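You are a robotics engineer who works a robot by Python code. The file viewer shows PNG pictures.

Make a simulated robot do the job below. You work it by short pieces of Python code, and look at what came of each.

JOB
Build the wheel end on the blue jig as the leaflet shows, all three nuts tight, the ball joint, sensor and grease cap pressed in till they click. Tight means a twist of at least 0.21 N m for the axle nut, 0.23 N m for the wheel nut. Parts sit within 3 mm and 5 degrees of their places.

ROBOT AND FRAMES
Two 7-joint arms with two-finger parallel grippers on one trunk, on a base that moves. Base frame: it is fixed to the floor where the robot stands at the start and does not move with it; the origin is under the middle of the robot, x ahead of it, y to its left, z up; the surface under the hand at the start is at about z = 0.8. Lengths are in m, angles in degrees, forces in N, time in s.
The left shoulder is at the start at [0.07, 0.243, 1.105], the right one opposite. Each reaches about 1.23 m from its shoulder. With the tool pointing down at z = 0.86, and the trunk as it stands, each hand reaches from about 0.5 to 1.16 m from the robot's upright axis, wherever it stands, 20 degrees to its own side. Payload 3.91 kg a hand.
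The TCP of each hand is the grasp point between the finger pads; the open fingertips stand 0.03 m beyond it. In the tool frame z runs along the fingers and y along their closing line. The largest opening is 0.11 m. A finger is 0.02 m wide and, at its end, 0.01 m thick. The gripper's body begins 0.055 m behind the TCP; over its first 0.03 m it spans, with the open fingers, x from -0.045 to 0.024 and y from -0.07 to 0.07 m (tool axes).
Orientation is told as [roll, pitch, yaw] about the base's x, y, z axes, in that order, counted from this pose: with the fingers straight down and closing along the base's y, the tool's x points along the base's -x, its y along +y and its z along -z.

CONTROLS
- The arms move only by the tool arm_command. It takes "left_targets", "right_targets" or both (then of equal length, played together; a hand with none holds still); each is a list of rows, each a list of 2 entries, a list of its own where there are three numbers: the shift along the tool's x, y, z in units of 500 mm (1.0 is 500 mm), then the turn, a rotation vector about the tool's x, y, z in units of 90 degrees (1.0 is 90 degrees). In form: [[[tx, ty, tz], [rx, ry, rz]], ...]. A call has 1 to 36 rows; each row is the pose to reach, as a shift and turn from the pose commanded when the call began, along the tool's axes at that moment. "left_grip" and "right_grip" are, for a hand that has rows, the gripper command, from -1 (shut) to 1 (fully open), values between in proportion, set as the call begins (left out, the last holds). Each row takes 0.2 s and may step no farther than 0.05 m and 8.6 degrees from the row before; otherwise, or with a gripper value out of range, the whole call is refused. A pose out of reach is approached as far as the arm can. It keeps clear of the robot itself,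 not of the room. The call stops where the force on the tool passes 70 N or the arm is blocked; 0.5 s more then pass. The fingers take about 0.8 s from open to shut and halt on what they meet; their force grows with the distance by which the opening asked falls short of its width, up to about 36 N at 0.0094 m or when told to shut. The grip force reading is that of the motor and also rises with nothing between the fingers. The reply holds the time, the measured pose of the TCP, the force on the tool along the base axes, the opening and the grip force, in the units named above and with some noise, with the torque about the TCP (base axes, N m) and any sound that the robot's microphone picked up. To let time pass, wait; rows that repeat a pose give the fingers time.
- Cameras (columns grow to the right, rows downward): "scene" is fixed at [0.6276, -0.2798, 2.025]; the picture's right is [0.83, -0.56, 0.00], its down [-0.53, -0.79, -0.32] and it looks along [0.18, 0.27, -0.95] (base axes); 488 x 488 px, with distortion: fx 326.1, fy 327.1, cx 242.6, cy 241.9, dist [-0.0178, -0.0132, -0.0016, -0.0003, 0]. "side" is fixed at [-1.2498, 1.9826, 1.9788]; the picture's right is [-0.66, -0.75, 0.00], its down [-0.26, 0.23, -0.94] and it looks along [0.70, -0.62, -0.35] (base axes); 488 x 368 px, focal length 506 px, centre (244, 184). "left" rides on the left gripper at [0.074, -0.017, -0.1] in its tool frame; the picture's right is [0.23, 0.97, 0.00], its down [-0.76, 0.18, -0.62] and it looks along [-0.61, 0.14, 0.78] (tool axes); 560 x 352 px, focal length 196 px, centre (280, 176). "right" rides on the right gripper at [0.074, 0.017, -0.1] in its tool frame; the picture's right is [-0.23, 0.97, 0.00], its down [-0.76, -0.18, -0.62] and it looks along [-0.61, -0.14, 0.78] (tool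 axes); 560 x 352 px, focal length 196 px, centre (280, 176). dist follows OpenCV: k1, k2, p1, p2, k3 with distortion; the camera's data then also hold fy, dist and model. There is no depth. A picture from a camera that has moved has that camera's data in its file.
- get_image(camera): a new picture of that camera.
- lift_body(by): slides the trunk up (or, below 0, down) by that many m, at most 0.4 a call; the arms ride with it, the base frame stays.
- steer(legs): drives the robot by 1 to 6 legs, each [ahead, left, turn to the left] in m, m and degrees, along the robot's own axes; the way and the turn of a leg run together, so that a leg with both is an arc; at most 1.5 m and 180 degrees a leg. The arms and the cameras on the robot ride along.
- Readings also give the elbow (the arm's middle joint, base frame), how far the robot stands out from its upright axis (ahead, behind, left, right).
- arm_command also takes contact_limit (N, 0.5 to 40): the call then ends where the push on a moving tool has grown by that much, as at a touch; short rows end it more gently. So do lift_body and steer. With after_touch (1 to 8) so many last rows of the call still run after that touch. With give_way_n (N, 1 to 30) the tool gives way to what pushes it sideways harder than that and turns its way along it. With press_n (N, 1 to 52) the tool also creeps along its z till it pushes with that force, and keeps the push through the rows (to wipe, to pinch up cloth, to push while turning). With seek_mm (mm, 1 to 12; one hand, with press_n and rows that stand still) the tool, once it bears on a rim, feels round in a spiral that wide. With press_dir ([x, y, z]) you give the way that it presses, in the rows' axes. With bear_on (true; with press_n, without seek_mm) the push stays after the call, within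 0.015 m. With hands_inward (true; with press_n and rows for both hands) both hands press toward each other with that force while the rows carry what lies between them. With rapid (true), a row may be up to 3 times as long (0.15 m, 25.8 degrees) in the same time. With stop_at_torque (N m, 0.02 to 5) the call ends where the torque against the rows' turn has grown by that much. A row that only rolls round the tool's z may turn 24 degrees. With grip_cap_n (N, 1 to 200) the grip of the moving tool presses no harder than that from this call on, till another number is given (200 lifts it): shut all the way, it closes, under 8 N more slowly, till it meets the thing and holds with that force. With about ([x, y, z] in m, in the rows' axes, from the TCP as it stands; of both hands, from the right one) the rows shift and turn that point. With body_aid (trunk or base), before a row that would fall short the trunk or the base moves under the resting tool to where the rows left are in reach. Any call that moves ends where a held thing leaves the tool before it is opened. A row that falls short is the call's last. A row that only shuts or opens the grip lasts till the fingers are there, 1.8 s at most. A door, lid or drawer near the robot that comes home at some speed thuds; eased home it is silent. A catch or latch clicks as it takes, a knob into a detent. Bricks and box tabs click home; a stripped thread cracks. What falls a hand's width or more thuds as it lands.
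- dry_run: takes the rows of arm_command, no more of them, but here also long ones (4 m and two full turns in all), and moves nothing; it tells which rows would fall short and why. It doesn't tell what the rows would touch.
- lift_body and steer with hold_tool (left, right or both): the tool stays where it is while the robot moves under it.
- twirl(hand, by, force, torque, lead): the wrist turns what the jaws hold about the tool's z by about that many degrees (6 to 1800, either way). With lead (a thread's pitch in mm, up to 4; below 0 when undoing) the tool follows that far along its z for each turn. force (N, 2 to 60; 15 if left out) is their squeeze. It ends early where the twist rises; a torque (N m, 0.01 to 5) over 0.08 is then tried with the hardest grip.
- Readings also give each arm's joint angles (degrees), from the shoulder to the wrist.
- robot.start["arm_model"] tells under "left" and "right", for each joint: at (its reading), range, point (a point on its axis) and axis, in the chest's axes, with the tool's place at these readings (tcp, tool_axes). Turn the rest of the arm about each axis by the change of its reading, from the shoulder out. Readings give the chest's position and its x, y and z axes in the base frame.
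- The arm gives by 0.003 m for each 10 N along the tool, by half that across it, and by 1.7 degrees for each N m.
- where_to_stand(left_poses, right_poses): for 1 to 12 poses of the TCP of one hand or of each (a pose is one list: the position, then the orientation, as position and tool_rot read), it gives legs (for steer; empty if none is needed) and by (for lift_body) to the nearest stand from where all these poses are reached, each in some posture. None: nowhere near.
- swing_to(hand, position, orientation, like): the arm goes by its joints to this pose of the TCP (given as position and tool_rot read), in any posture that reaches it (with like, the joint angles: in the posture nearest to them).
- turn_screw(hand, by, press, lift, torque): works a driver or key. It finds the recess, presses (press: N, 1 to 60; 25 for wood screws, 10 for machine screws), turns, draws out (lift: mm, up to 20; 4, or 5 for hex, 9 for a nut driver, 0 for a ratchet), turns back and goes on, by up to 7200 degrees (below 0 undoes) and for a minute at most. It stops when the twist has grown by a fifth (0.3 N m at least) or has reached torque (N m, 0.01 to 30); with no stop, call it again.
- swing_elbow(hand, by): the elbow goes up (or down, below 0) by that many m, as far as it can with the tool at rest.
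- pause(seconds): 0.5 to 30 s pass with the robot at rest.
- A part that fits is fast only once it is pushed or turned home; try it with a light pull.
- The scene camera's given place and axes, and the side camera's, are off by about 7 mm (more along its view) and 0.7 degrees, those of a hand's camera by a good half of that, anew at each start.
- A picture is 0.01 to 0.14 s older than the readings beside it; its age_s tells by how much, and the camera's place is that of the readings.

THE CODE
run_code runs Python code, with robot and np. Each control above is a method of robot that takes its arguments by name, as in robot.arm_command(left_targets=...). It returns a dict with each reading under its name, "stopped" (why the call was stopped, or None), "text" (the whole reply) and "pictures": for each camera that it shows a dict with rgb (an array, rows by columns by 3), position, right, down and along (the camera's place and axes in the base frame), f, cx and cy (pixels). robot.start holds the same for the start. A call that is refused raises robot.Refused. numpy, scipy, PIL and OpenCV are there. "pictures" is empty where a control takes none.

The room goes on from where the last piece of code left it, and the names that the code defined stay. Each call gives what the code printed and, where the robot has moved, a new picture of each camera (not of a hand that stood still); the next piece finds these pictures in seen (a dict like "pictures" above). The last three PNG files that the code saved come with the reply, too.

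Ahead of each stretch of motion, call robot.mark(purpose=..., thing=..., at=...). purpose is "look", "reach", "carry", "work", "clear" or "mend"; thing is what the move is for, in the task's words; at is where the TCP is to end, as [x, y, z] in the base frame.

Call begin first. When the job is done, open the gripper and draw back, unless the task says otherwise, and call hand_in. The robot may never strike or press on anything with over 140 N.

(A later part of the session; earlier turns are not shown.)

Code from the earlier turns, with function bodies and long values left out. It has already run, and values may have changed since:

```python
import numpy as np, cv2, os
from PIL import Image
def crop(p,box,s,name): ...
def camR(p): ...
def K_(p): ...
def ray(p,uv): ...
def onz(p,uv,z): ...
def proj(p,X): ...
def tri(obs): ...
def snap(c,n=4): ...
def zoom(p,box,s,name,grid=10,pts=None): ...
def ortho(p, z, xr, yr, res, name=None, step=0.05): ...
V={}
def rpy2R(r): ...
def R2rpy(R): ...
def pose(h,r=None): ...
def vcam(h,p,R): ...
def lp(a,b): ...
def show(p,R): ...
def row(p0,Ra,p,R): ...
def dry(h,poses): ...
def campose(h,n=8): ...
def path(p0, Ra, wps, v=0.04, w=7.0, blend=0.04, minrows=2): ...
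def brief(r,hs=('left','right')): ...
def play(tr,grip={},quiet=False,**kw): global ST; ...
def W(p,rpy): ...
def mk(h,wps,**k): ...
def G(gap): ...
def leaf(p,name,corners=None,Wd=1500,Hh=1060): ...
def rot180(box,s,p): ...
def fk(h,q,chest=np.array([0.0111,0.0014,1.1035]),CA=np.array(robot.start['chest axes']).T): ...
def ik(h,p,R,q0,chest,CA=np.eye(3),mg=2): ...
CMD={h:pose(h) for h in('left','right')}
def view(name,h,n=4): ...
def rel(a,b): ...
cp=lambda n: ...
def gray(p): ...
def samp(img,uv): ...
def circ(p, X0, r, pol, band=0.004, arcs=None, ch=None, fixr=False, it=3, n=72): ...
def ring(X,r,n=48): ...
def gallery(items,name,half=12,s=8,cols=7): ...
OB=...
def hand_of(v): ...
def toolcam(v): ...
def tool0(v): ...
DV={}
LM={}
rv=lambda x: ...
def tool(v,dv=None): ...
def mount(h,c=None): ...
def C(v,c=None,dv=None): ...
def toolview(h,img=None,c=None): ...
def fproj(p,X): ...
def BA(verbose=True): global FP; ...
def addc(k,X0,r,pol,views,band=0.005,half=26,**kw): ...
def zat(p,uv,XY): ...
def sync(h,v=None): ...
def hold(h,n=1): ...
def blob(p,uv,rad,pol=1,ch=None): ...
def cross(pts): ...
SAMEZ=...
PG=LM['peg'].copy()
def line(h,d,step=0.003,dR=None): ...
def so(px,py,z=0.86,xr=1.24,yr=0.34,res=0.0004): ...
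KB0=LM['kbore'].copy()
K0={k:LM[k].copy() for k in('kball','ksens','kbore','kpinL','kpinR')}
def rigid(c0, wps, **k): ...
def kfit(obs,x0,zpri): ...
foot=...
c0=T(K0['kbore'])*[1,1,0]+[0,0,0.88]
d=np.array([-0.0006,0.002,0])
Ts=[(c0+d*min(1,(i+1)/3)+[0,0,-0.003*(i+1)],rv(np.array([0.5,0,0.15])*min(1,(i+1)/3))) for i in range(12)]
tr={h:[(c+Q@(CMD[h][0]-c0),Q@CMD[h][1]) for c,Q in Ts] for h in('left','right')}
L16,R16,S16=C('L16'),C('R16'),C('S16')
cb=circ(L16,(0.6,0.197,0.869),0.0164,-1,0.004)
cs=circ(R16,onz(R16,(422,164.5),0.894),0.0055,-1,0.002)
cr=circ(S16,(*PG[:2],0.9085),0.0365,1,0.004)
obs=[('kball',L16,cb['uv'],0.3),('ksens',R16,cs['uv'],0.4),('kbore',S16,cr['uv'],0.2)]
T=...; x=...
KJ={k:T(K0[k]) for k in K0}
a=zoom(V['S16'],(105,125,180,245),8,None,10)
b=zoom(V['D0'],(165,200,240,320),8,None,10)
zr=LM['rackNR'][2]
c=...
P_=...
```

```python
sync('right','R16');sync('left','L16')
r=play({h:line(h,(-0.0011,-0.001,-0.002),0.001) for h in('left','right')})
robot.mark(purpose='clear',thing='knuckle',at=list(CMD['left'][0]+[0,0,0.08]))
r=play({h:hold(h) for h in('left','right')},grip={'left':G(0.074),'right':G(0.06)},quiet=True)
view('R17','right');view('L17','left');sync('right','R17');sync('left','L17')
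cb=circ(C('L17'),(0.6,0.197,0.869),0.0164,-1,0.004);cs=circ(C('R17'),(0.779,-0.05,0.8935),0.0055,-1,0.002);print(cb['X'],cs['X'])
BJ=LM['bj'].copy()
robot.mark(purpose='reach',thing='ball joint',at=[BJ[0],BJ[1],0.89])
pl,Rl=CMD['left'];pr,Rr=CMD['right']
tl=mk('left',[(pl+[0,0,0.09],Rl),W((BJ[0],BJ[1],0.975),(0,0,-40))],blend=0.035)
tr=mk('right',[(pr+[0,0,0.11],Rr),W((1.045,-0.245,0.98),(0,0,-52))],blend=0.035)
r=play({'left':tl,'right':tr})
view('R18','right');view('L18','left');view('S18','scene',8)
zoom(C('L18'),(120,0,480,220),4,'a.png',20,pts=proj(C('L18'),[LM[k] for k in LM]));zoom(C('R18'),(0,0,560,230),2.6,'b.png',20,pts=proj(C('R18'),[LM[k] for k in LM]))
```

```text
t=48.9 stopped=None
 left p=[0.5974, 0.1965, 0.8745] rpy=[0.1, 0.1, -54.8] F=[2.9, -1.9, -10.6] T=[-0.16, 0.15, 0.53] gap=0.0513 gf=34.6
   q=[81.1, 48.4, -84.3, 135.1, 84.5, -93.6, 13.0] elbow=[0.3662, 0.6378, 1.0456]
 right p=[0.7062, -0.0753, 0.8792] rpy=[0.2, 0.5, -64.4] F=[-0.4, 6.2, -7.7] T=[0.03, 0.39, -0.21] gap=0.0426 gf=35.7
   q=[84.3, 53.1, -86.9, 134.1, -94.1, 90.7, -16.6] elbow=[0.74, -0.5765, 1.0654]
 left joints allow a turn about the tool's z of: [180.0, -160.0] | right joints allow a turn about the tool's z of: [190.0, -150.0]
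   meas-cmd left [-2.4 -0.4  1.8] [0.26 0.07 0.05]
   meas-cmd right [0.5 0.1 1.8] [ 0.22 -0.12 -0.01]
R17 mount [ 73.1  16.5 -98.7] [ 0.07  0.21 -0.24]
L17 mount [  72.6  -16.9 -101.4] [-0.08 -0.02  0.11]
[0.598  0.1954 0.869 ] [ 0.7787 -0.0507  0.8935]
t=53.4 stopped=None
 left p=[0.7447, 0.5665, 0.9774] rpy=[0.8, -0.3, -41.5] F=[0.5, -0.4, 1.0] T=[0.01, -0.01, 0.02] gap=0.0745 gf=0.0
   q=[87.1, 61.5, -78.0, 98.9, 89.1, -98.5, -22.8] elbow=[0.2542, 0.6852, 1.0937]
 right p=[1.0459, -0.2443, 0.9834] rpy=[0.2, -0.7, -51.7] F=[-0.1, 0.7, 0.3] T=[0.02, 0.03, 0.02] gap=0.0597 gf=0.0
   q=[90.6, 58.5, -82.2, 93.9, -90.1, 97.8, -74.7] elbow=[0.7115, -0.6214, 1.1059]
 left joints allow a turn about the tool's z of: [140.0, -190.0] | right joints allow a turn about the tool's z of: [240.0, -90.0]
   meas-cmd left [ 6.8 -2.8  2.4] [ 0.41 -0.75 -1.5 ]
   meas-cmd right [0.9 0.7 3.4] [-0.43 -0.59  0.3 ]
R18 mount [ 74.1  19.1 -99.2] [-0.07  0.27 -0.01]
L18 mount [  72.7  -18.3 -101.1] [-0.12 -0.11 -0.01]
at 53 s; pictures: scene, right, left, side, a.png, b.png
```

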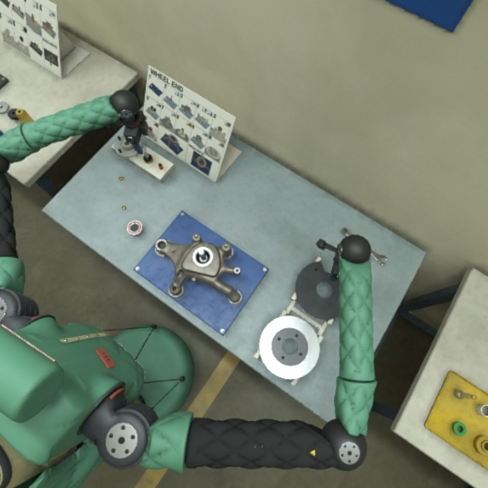

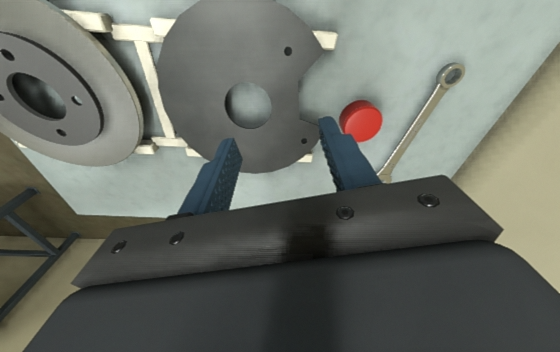

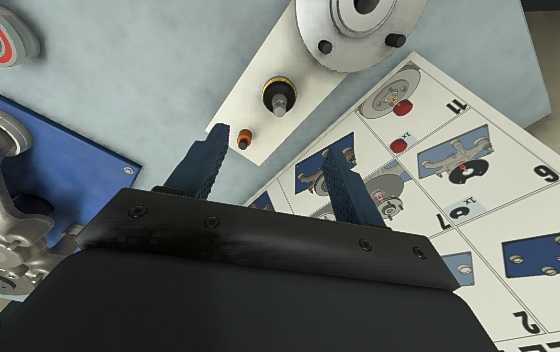

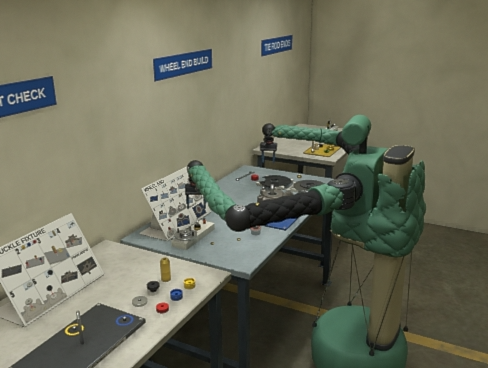

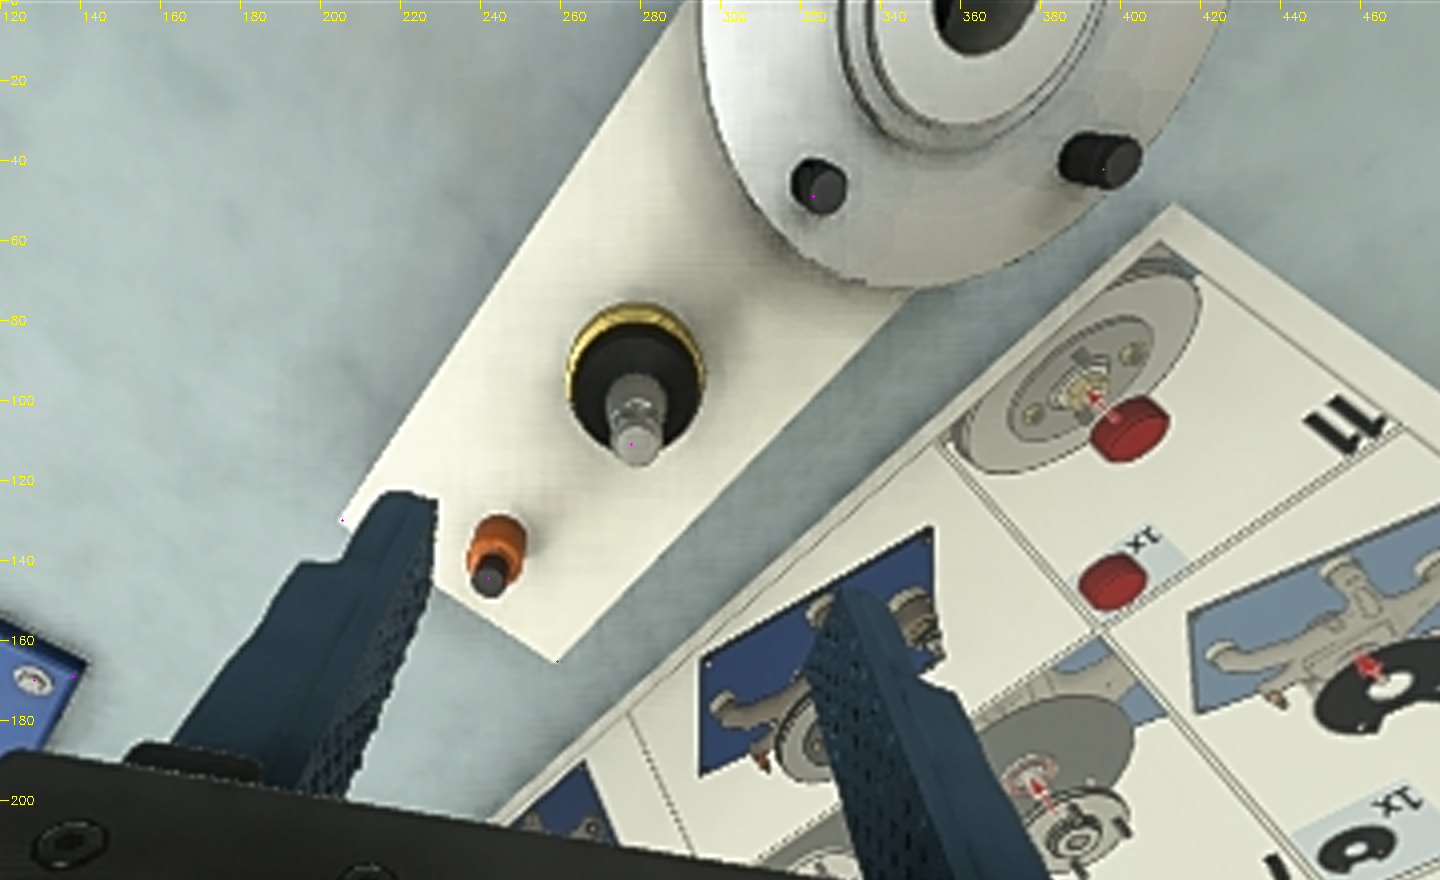

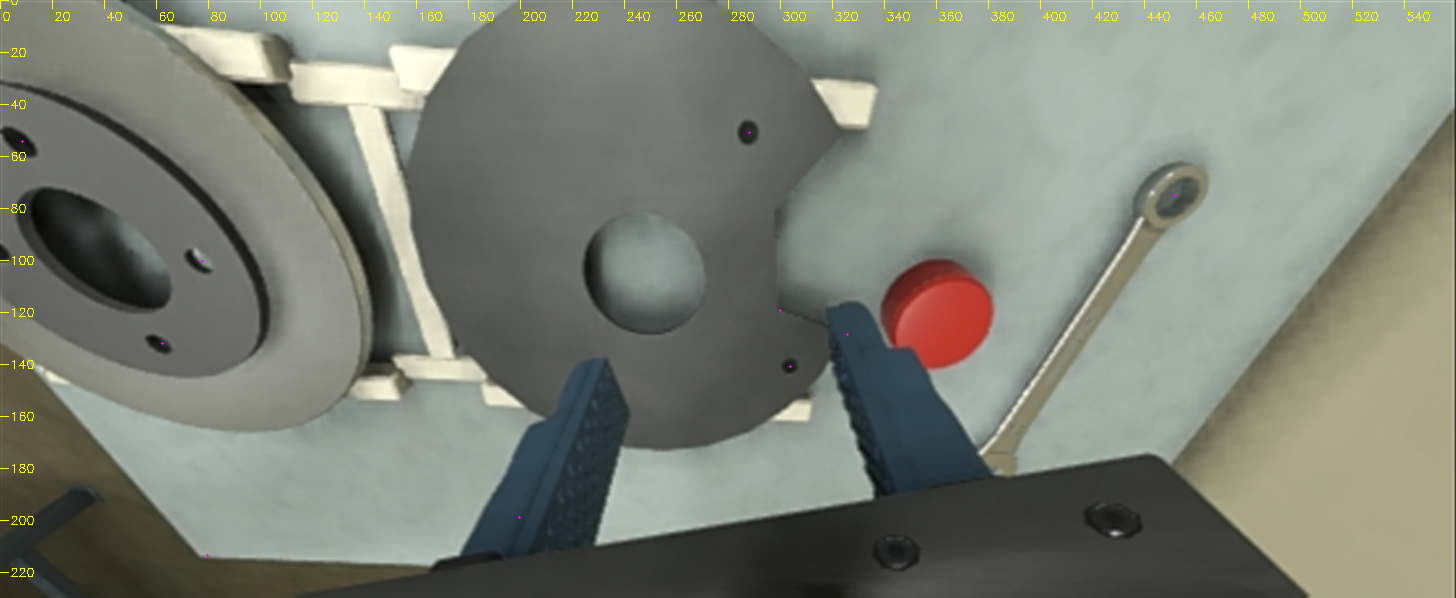

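```python
OB['sens']['L18']=(242,144.7);OB['bj']['L18']=(279,111);OB['hsR']['L18']=(326,47.2);OB['hsF']['L18']=(400.8,39.6)
OB['rackFR']['L18']=(259.2,165.6);OB['sFL']['L18']=(128.3,170);OB['rackNR']['L18']=(204.3,129.9)
OB['shL']['R18']=blob(V['R18'],(288,51),7,-1);OB['shR']['R18']=blob(V['R18'],(304,141),5,-1);OB['dhF']['R18']=blob(V['R18'],(61.5,132.5),8,-1)
OB['span']['R18']=(451.7,75.5);OB['dhL']['R18']=(77,100.5)
its=[(k+' '+v,V[v],OB[k][v]) for k in OB for v in('L18','R18') if v in OB[k]];gallery(its,'a.png',half=12,s=8,cols=6)
BA(False)
for k in('sens','bj','hubC','hsR','hsF','hsL','hsN','rackNR','shL','shR','dhF','peg'): print(k,LM[k])
print(DV['L18'],DV['R18'])
S18=C('S18')
cb=circ(C('L17'),(0.6,0.197,0.869),0.0164,-1,0.004);cs=circ(C('R17'),(0.779,-0.05,0.8935),0.0055,-1,0.002);print(cb['X'],cs['X'])
for nm,X,r_,pol in[('bore',(*PG[:2],0.9083),0.0365,1),('ball',cb['X'],0.0164,-1),('ballring',cb['X'],0.0215,1),('sens',cs['X'],0.0115,1),('axle',(*PG[:2],0.963),0.009,1)]:
    for v in('S16','S18'):
        c=circ(C(v),X,r_,pol,0.003)
        if c: print(nm,v,c['X'],round(c['r'],4),round(c['rms']*1000,2))
zoom(V['S18'],(140,215,260,315),10,'b.png',10)
```

```text
big L0 hsF [0.7 0.2]
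  big R1 shL [ 1.6 -0.9]
  big R1 dhL [-0.3  3.1]
  big R18 shR [2.8 2.1]
  big R18 shL [-0.2  8.7]
  big R18 span [-0.3 -6.9]
  big R18 dhF [36.3 -3.2]
  big R18 dhL [-31.8  -0.3]
  big R2 shL [2.8 0. ]
  big R2 dhL [-0.3  4.9]
  big S3 shL [-0.2 -1.1]
  big S3 dhL [ 2.2 -0. ]
  big S3 shInR [-1.1 -0.2]
finger left [[0.0, 0.4], [0.2, -0.5], [0.1, -0.4], [-0.3, 1.3]]
finger right [[-0.1, 0.1], [0.2, 0.3], [-0.0, 0.1], [-0.2, -0.4]]
left [ 0.42  1.32 -1.53  0.36 -0.03 -0.2 ] +- [0.65 0.37 1.1  0.12 0.08 0.07]
right [-6.07  0.05  1.08 -0.17 -0.09  0.14] +- [0.65 0.34 1.12 0.12 0.09 0.07]
scene [  8.9    4.28 -15.86   0.06   0.52  -0.04] +- [3.97 4.46 1.81 0.2  0.17 0.07]
side [-0. -0.  0. -0.  0. -0.] +- [ 6.   6.  12.   0.6  0.6  0.6]
fp [-0.29  0.89  0.04] cost 690.8
sens [0.7635 0.5049 0.864 ]
bj [0.7381 0.5703 0.8936]
hubC [0.6978 0.6695 0.8695]
hsR [0.7146 0.6299 0.8747]
hsF [0.7398 0.6882 0.8747]
hsL [0.6824 0.7135 0.8747]
hsN [0.6564 0.6559 0.8747]
rackNR [0.7332 0.4613 0.8356]
shL [ 1.0464 -0.1982  0.8135]
shR [ 1.1139 -0.2931  0.8135]
dhF [ 0.8304 -0.357   0.8336]
peg [0.7019 0.057  0.8208]
[ 0.1156 -0.2624 -0.8901 -0.0155 -0.0361  0.0105] [-0.6212 12.9409 -0.3737  0.042   0.0723 -5.6191]
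[0.5979 0.1955 0.869 ] [ 0.7788 -0.0506  0.8935]
bore S16 [0.7033 0.0578 0.9083] 0.0366 0.26
bore S18 [0.7013 0.0565 0.9083] 0.0368 0.27
ball S16 [0.5995 0.1954 0.869 ] 0.0145 0.44
ball S18 [0.5984 0.1943 0.869 ] 0.0157 0.24
ballring S16 [0.5972 0.195  0.869 ] 0.0196 0.54
ballring S18 [0.5985 0.1949 0.869 ] 0.0223 0.28
sens S16 [ 0.781  -0.0494  0.8935] 0.0102 0.27
sens S18 [ 0.7776 -0.0517  0.8935] 0.0113 0.18
axle S16 [0.7021 0.0557 0.963 ] 0.0089 0.37
axle S18 [0.702  0.0555 0.963 ] 0.0087 0.42
at 53 s; pictures: a.png, b.png
```

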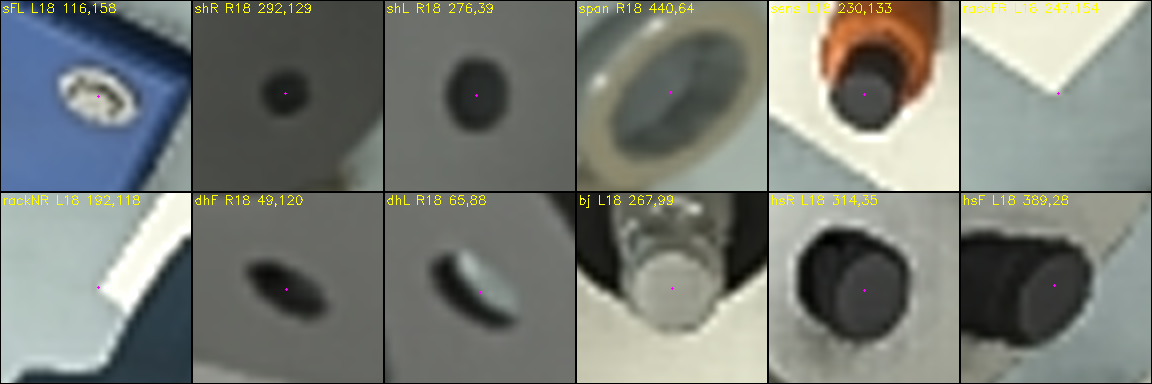

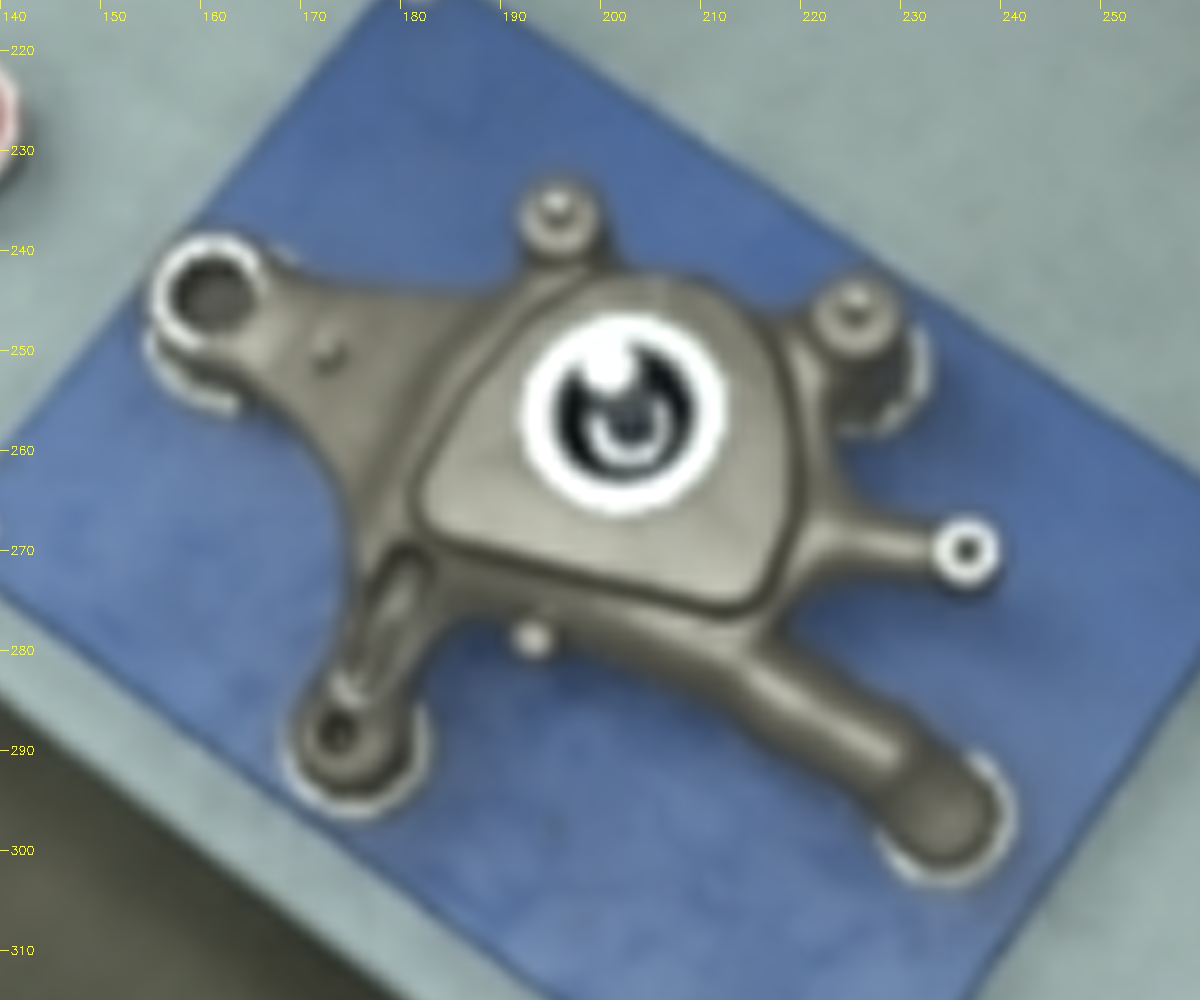

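```python
OB['dhR']['R18']=OB['dhF'].pop('R18');del OB['dhL']['R18'];OB['dhF']['R18']=(76.5,100.3);OB['dhL']['R18']=blob(V['R18'],(8,54),7,-1)
OB['span']['R18']=(452.7,75.9);OB['sens']['L18']=(242.3,144.9);OB['hsR']['L18']=(326.7,47.5);OB['hsF']['L18']=(400.6,40.1);OB['bj']['L18']=(279.1,111.3)
DV['R18']=np.zeros(6);BA(False)
for k in('sens','bj','hubC','hsR','hsF','hsL','hsN','rackNR','shL','shR','dhF','peg'): print(k,LM[k])
print(DV['L18'],DV['R18'])
BJ=LM['bj'].copy();zr=LM['rackNR'][2]
c=circ(C('L18'),(*BJ[:2],zr),0.02,-1,0.003,arcs=[(70,220)],ch=[0,0,1]);print(c['X'],c['r'])
sync('left','L18')
robot.mark(purpose='reach',thing='ball joint',at=[BJ[0],BJ[1],0.89])
r=play({'left':mk('left',[W((BJ[0],BJ[1],0.94),(0,0,-41)),W((BJ[0],BJ[1],0.892),(0,0,-41))],v=0.022,blend=0.015)},grip={'left':G(0.04)})
view('L19','left');L19=C('L19')
c=circ(L19,(*BJ[:2],zr),0.02,-1,0.003,arcs=[(80,200)],ch=[0,0,1]);p,R=tool('L19');print(c['X'],c['r'],p)
P_=[ring((*BJ[:2],z),r) for z,r in[(zr,0.02),(zr+0.005,0.02),(zr+0.018,0.016),(zr+0.026,0.007),(zr+0.039,0.007),(BJ[2],0.0055)]]
zoom(L19,(210,70,350,200),8,'a.png',10,pts=proj(L19,np.vstack(P_)))
```

```text
finger left [[0.0, 0.4], [0.2, -0.5], [0.1, -0.4], [-0.3, 1.2]]
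finger right [[-0.2, 0.0], [0.1, 0.2], [-0.1, 0.1], [-0.2, -0.3]]
left [ 0.42  1.36 -1.47  0.34 -0.05 -0.2 ] +- [0.64 0.36 1.1  0.12 0.08 0.07]
right [-6.21 -0.11  1.05 -0.12 -0.03  0.12] +- [0.62 0.32 1.11 0.11 0.08 0.07]
scene [  5.02   6.85 -13.95   0.19   0.67  -0.04] +- [3.52 4.54 1.62 0.2  0.15 0.06]
side [-0. -0.  0.  0.  0. -0.] +- [ 6.   6.  12.   0.6  0.6  0.6]
fp [-0.3   0.86 -0.  ] cost 50.0
sens [0.7638 0.5049 0.8639]
bj [0.7383 0.5701 0.8936]
hubC [0.6985 0.6712 0.8669]
hsR [0.7151 0.6303 0.8741]
hsF [0.7402 0.6882 0.874 ]
hsL [0.6828 0.7138 0.8741]
hsN [0.6568 0.6561 0.8741]
rackNR [0.7334 0.4611 0.8356]
shL [ 1.0395 -0.2022  0.8237]
shR [ 1.1114 -0.293   0.8236]
dhF [ 0.8295 -0.3545  0.837 ]
peg [0.7018 0.0572 0.8211]
[-0.0115 -0.2914 -0.8354 -0.0224 -0.0417  0.0398] [ 0.0863  0.1101 -0.8177 -0.0041  0.0329  0.0475]
[0.7386 0.57   0.8356] 0.01936664469364153
t=54.9 stopped=None
 left p=[0.7384, 0.5724, 0.8905] rpy=[0.1, -0.2, -41.0] F=[0.0, 0.3, -0.1] T=[0.02, -0.01, 0.02] gap=0.04 gf=0.1
   q=[82.4, 62.6, -80.9, 99.4, 86.6, -92.2, -22.9] elbow=[0.243, 0.6889, 1.0659]
 left joints allow a turn about the tool's z of: [140.0, -190.0]
   meas-cmd left [ 0.1  2.3 -1.5] [-0.06 -0.22  0.  ]
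L19 mount [ 72.6 -18.6 -99.7] [-0.03  0.03 -0.  ]
[0.7372 0.5718 0.8356] 0.01872348572419513 [0.7383 0.5717 0.8903]
at 55 s; pictures: scene, left, side, a.png
```

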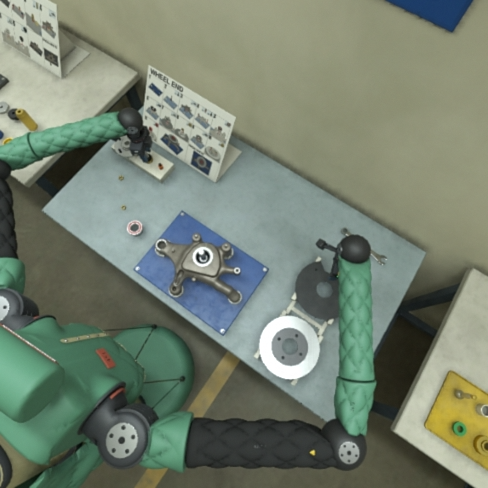

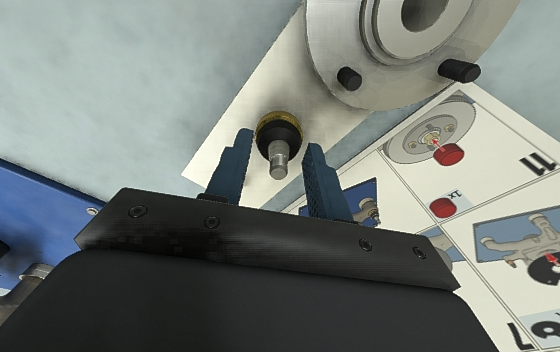

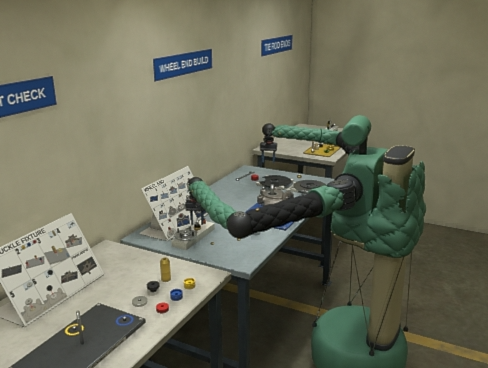

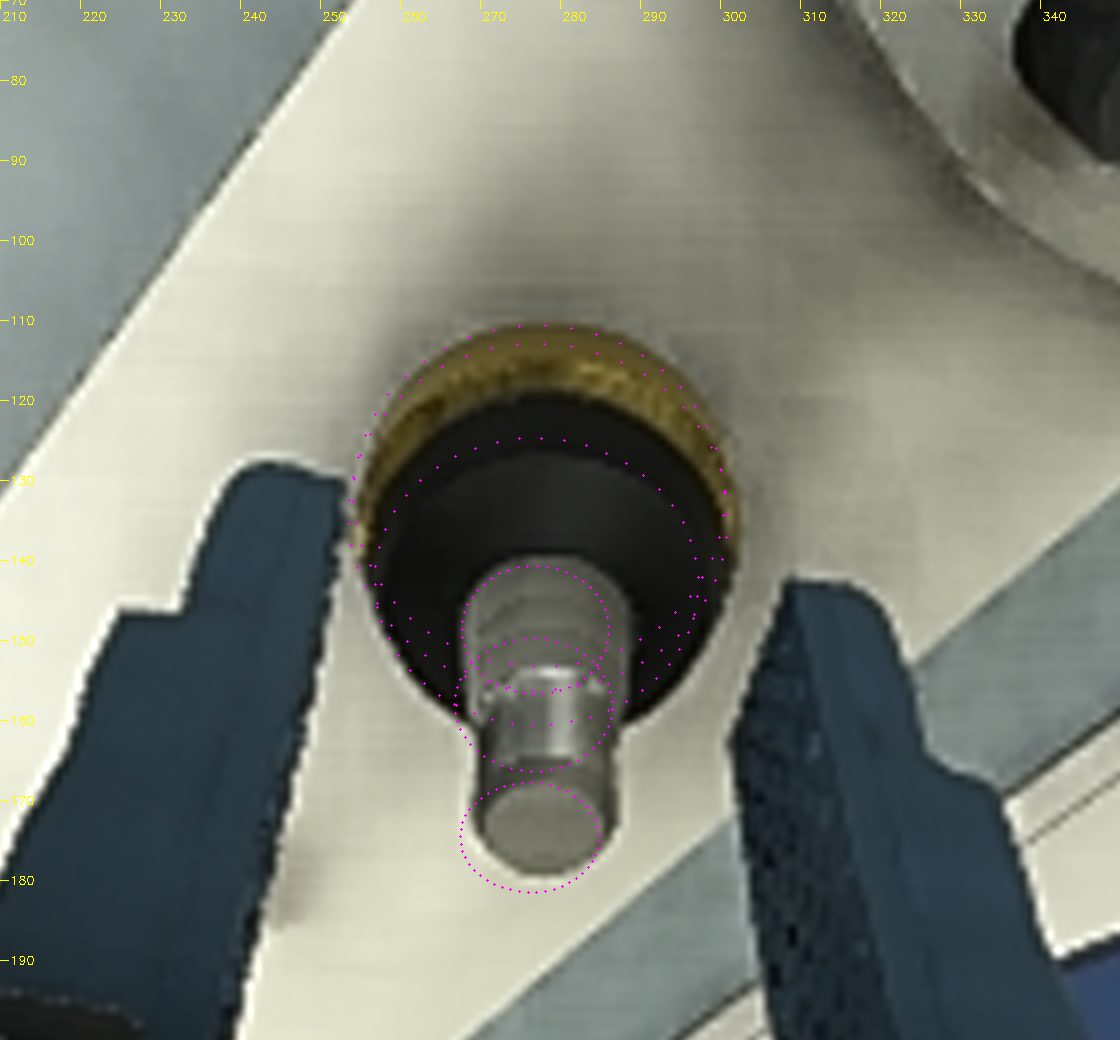

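```python
sync('left','L19');p,R=CMD['left']
r=play({'left':[(np.array([0.7381,0.5712,0.8925]),rpy2R((0,0,-41)))]*5},grip={'left':-1})
view('L20','left')
EYE=np.array([0.598,0.1953,0.869])
robot.mark(purpose='carry',thing='ball joint',at=[EYE[0],EYE[1],0.926])
p,R=CMD['left']
r=play({'left':mk('left',[(p+[0,0,0.095],R),W((EYE[0],EYE[1],0.985),(0,0,-45)),W((EYE[0],EYE[1],0.972),(0,0,-45))],v=0.035,blend=0.03)})
view('L21','left');view('S21','scene',6);view('D21','side',6)
L21=C('L21')
zoom(L21,(210,50,350,200),8,'a.png',10,pts=proj(L21,np.vstack([ring(EYE,0.0164),ring(LM['cupL'],0.0343)])))
zoom(V['D21'],(220,170,300,240),10,'b.png')
```

```text
t=56.0 stopped=None
 left p=[0.7386, 0.5701, 0.8939] rpy=[0.0, -0.2, -41.0] F=[0.5, 0.5, 0.4] T=[-0.03, 0.04, -0.03] gap=0.015 gf=36.3
   q=[82.6, 62.5, -80.8, 99.3, 86.8, -92.5, -22.9] elbow=[0.2417, 0.688, 1.0656]
 left joints allow a turn about the tool's z of: [140.0, -190.0]
   meas-cmd left [ 0.5 -1.1  1.4] [-0.13 -0.15 -0.  ]
L20 mount [  73.3  -16.9 -100.6] [-0.08 -0.02 -0.04]
t=59.7 stopped=None
 left p=[0.5992, 0.192, 0.9733] rpy=[0.1, 0.0, -45.1] F=[0.1, 0.1, -4.1] T=[0.0, -0.05, 0.04] gap=0.015 gf=36.4
   q=[88.3, 47.3, -78.3, 134.5, 95.9, -98.2, 24.1] elbow=[0.3783, 0.6376, 1.0946]
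 left joints allow a turn about the tool's z of: [190.0, -150.0]
   meas-cmd left [ 1.2 -3.3  1.3] [ 0.07 -0.07 -0.1 ]
L21 mount [  73.6  -17.5 -100.4] [-0.05 -0.03 -0.12]
at 60 s; pictures: scene, left, side, a.png, b.png
```

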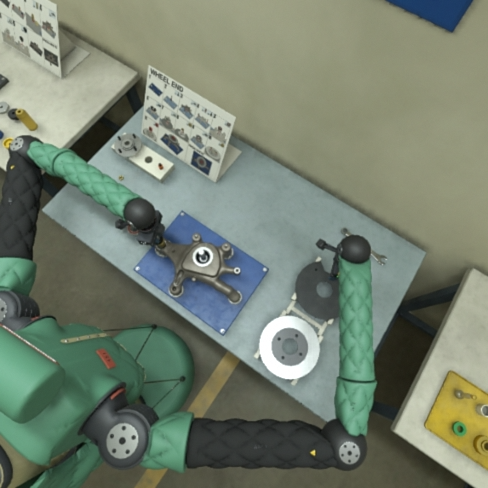

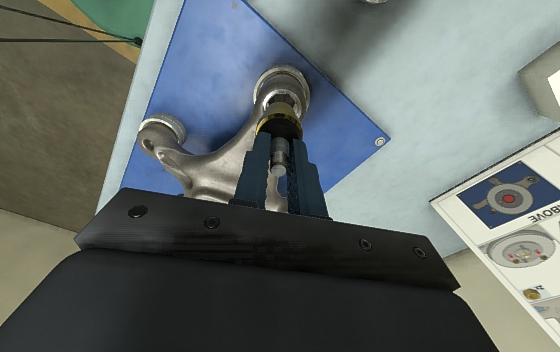

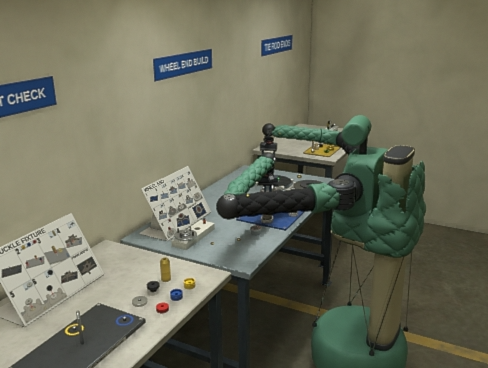

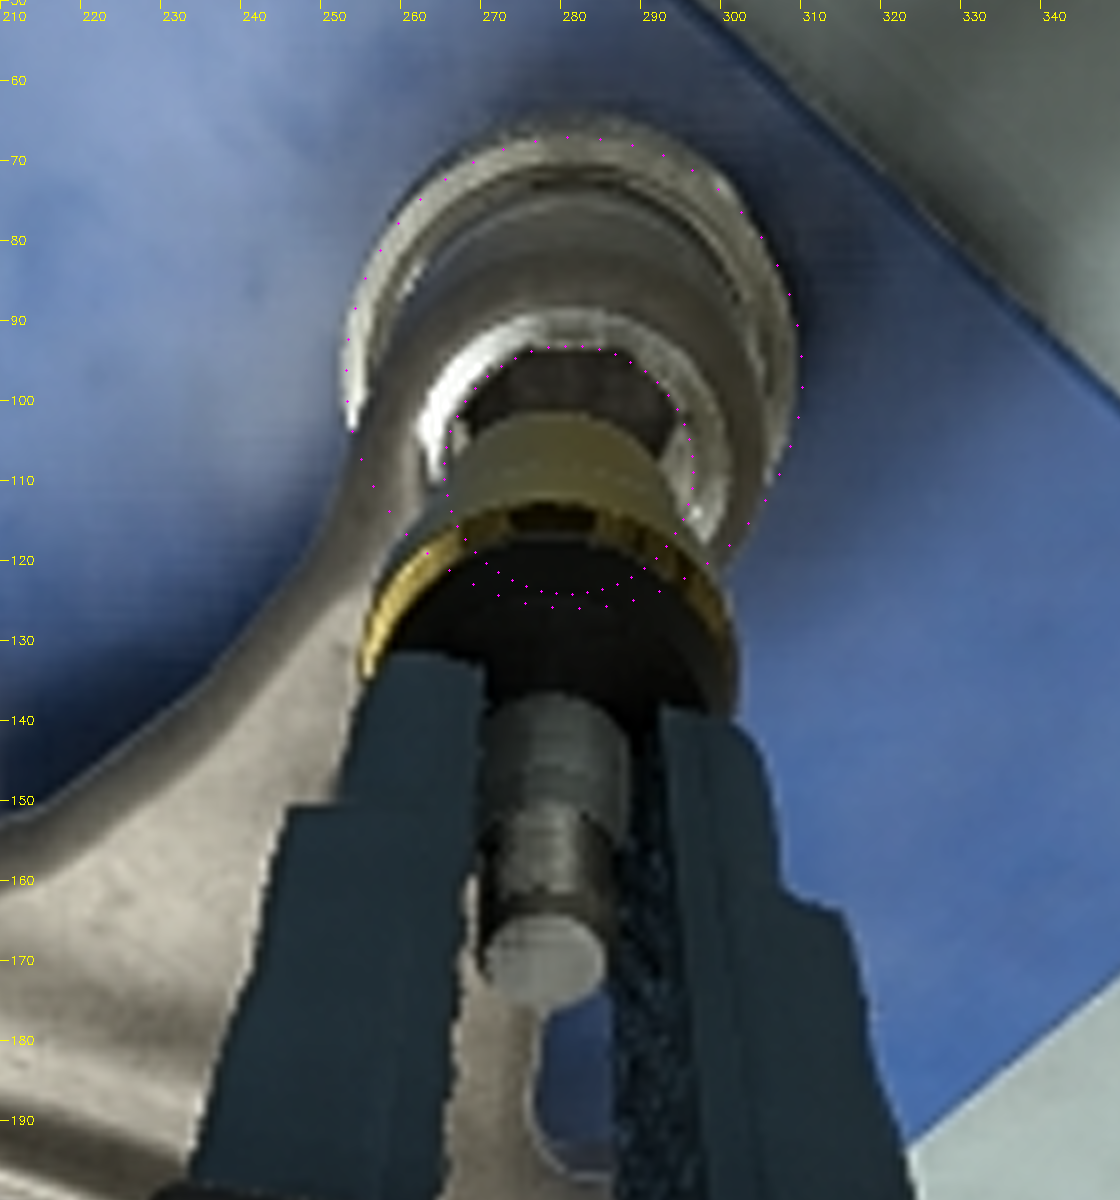

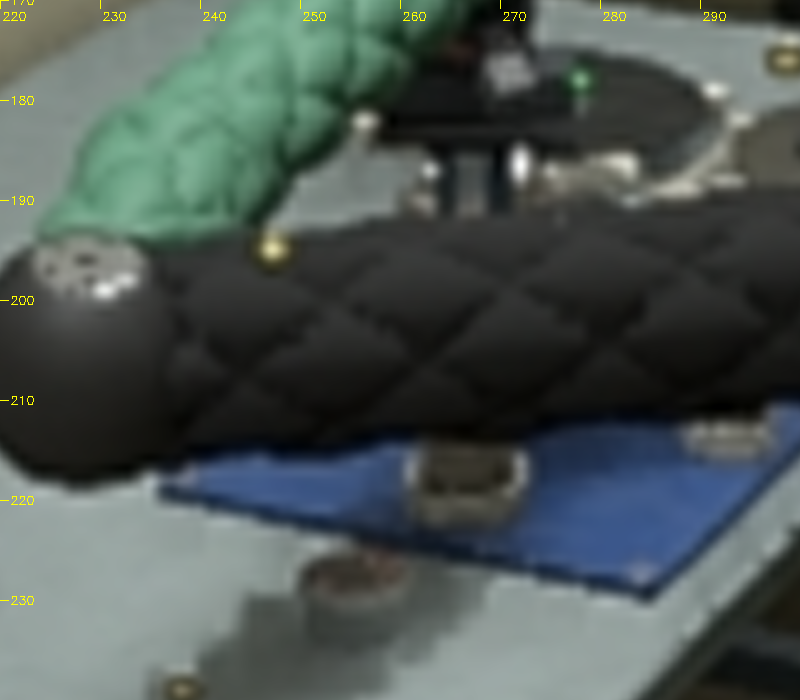

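```python
p,R=tool('L21')
ch_=circ(L21,EYE,0.0164,-1,0.002,arcs=[(70,215)],fixr=True);print('hole',ch_['X'],ch_['rms'])
ct=circ(L21,p+R@[0,0,0.0],0.0046,1,0.0015);print('top',R.T@(ct['X']-p),ct['r'])
p0,Ra=tool('L20');print('grasp',p0,Ra.T@(np.r_[BJ[:2],0.8356]-p0))
c=circ(C('L20'),(*BJ[:2],zr),0.0195,-1,0.003,arcs=[(90,190)],ch=[0,0,1],fixr=True);print(Ra.T@(c['X']-p0))
for L_ in(0.075,0.08,0.085):
    c=circ(L21,p+R@[0,0,L_],0.0152,1,0.003,arcs=[(100,185)],ch=[1,1,-1.5],fixr=True);print(L_,R.T@(c['X']-p),c['rms'])
c=circ(L21,p+R@[0,0,0.0535],0.0195,1,0.002,arcs=[(30,85),(195,240)],ch=[1,0,-1.2]);print('flange',R.T@(c['X']-p),c['r'])
print(p,R2rpy(R))
zoom(L21,(240,80,320,185),12,'a.png',10,pts=proj(L21,np.vstack([ch_['E'],ring(p+R@[0,0,0.08],0.0152),ring(p+R@[0,0,0.0575],0.0195),ring(p+R@[0,0,0.0],0.0046)])))
```

```text
hole [0.5973 0.195  0.869 ] 0.0003542457169962449
top [ 0.0003 -0.0002 -0.    ] 0.004783400393490816
grasp [0.7388 0.5703 0.8942] [ 0.0005 -0.0005  0.0586]
[ 0.0006 -0.0002  0.0585]
0.075 [-0.0003  0.0019  0.075 ] 0.0006580430618319567
0.08 [ 0.0034 -0.0003  0.08  ] 8.531682767891173e-05
0.085 [ 0.002  -0.0004  0.085 ] 8.523935094685749e-05
flange [-0.0023  0.0002  0.0535] 0.02073635742186306
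[0.5991 0.1921 0.9735] [  0.0815   0.0094 -45.0597]
at 60 s; pictures: a.png
```

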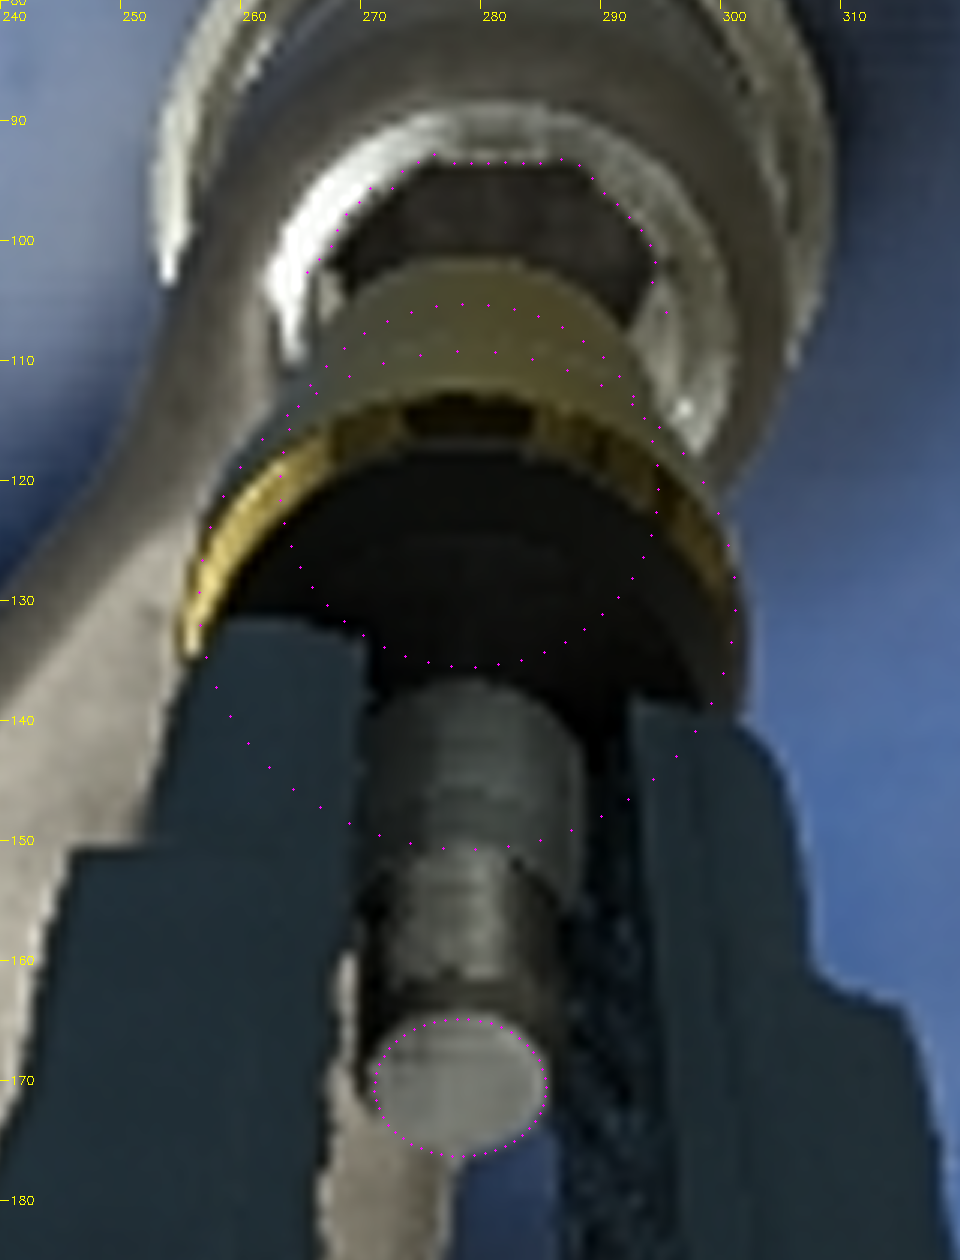

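```python
sync('left','L21');p,R=CMD['left']
d=np.array([-0.0009,0.0029,0])
tr=[(p+d*min(1,(i+1)/2)+[0,0,-0.004*(i+1)],R) for i in range(12)]
r=play({'left':tr},contact_limit=8)
```

```text
t=63.0 stopped=stopped in row 12 (left hand): the force on the tool changed by as much as was asked; the commanded pose now lies on the row's line, as far along as the tool got
 left p=[0.6001, 0.1954, 0.9297] rpy=[0.1, 0.1, -44.8] F=[-0.2, -0.9, -0.8] T=[0.0, -0.02, 0.02] gap=0.015 gf=35.2
   q=[85.0, 48.1, -80.9, 134.9, 90.9, -96.2, 23.4] elbow=[0.3694, 0.6421, 1.0687]
 left joints allow a turn about the tool's z of: [190.0, -150.0] | stopped in row 12 (left hand): the force on the tool changed by as much as was asked; the commanded pose now lies on the row's line, as far along as the tool got
   meas-cmd left [0. 0. 0.] [0. 0. 0.]
at 63 s; pictures: scene, left, side
```

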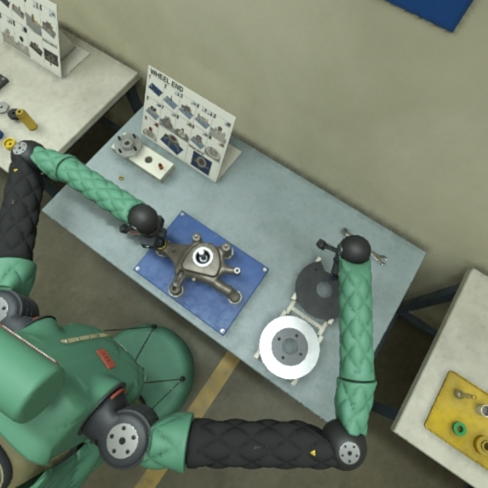

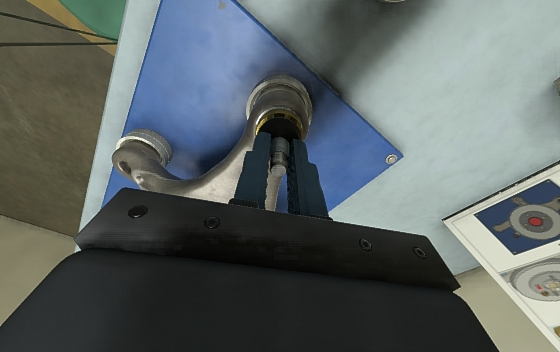

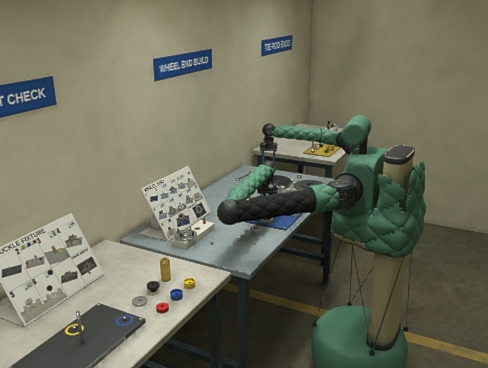

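```python
robot.mark(purpose='work',thing='ball joint',at=[EYE[0],EYE[1],0.926])
r=play({'left':hold('left',7)},press_n=35)
print(r['text'])
```

```text
t=64.5 stopped=None
 left p=[0.5985, 0.1957, 0.9268] rpy=[0.2, 0.0, -45.0] F=[-4.9, 0.8, 30.2] T=[0.05, 0.15, 0.0] gap=0.0151 gf=36.6
   q=[84.6, 48.2, -80.9, 134.7, 90.6, -96.2, 23.0] elbow=[0.373, 0.6414, 1.0663]
 left joints allow a turn about the tool's z of: [190.0, -150.0] | heard: snap
   meas-cmd left [0. 0. 0.] [0. 0. 0.]
clock: 64.5
left_position: [0.5985, 0.1957, 0.9268]
left_tool_rot: [0.2, 0.0, -45.0]
left_ft_force: [-4.9, 0.8, 30.2]
left_mean force: [-2.83, 0.68, 24.67]
left_ft_torque: [0.05, 0.15, 0.0]
left_finger_gap: 0.0151
left_finger_force: 36.6
left_joint angles: [84.6, 48.2, -80.9, 134.7, 90.6, -96.2, 23.0]
left_elbow: [0.373, 0.6414, 1.0663]
right_position: [1.0462, -0.2439, 0.9819]
right_tool_rot: [0.3, -0.8, -51.8]
right_ft_force: [-0.3, -0.5, 0.2]
right_mean force: [0.02, 0.19, -0.14]
right_ft_torque: [0.04, 0.0, 0.01]
right_finger_gap: 0.0597
right_finger_force: 0.1
right_joint angles: [90.7, 58.2, -82.2, 93.5, -90.2, 98.0, -74.7]
right_elbow: [0.7125, -0.621, 1.1062]
left joints allow a turn about the tool's z of: [190.0, -150.0]
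trunk travel left (down, up): [-0.543, 0.397]
robot x, y, heading: [0.1324, -0.0925, 18.3]
stands out: [0.88, 0.27, 0.703, 0.771]
chest position: [0.1405, -0.0918, 1.0955]
chest axes: [[0.9491, 0.3148, -0.0068], [-0.3148, 0.9492, 0.0016], [0.007, 0.0007, 1.0]]
heard: snap
at 65 s; pictures: scene, side
```

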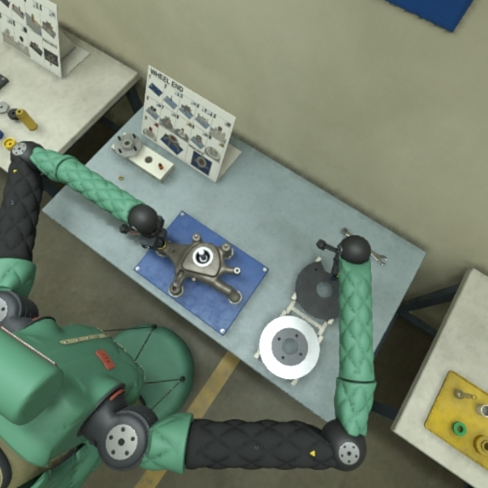

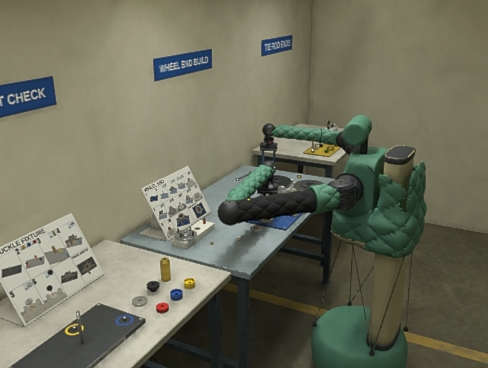

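```python
r=play({'left':line('left',(0,0,0.003),0.001)+[(CMD['left'][0]+[0,0,0.003],CMD['left'][1])]*2})
print(r.get('left_mean force'))
```

```text
t=65.6 stopped=None
 left p=[0.5985, 0.1957, 0.9268] rpy=[0.2, 0.1, -45.0] F=[-4.2, 0.8, 21.6] T=[-0.01, 0.12, -0.04] gap=0.0151 gf=36.4
   q=[84.7, 48.2, -80.9, 134.8, 90.7, -96.2, 23.1] elbow=[0.3715, 0.6411, 1.0662]
 left joints allow a turn about the tool's z of: [190.0, -150.0]
   meas-cmd left [ 0.  0. -3.] [0.07 0.07 0.  ]
[-4.06, -0.43, 22.32]
at 66 s; pictures: scene, side
```

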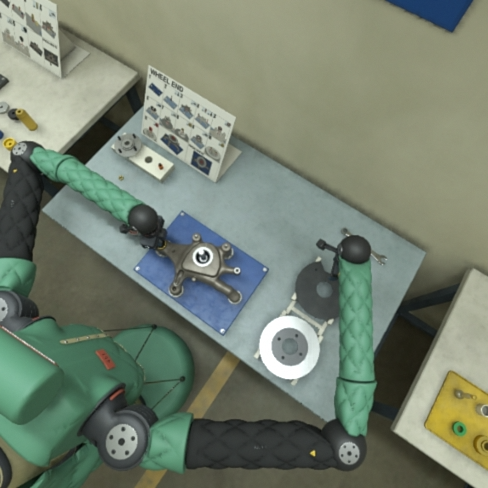

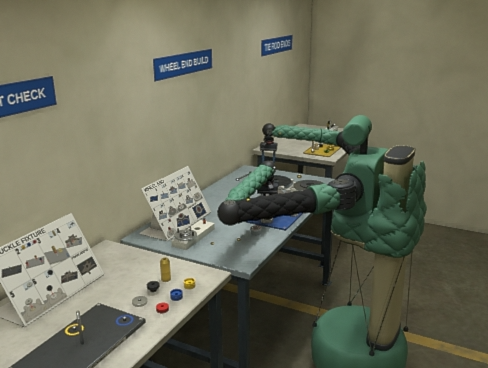

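```python
tr=line('left',(-0.0005,0,0.0108),0.003);r=play({'left':tr+[tr[-1]]*2})
print(r.get('left_mean force'))
```

```text
t=66.9 stopped=None
 left p=[0.5985, 0.1957, 0.9268] rpy=[0.2, 0.1, -45.0] F=[2.7, 1.3, -6.8] T=[0.0, -0.04, -0.04] gap=0.0151 gf=36.4
   q=[84.8, 48.2, -80.8, 135.1, 90.7, -96.3, 23.4] elbow=[0.3715, 0.6411, 1.0662]
 left joints allow a turn about the tool's z of: [190.0, -150.0]
   meas-cmd left [  0.5   0.  -13.8] [0.07 0.07 0.  ]
[2.61, 0.79, -6.06]
at 67 s; pictures: scene, side
```

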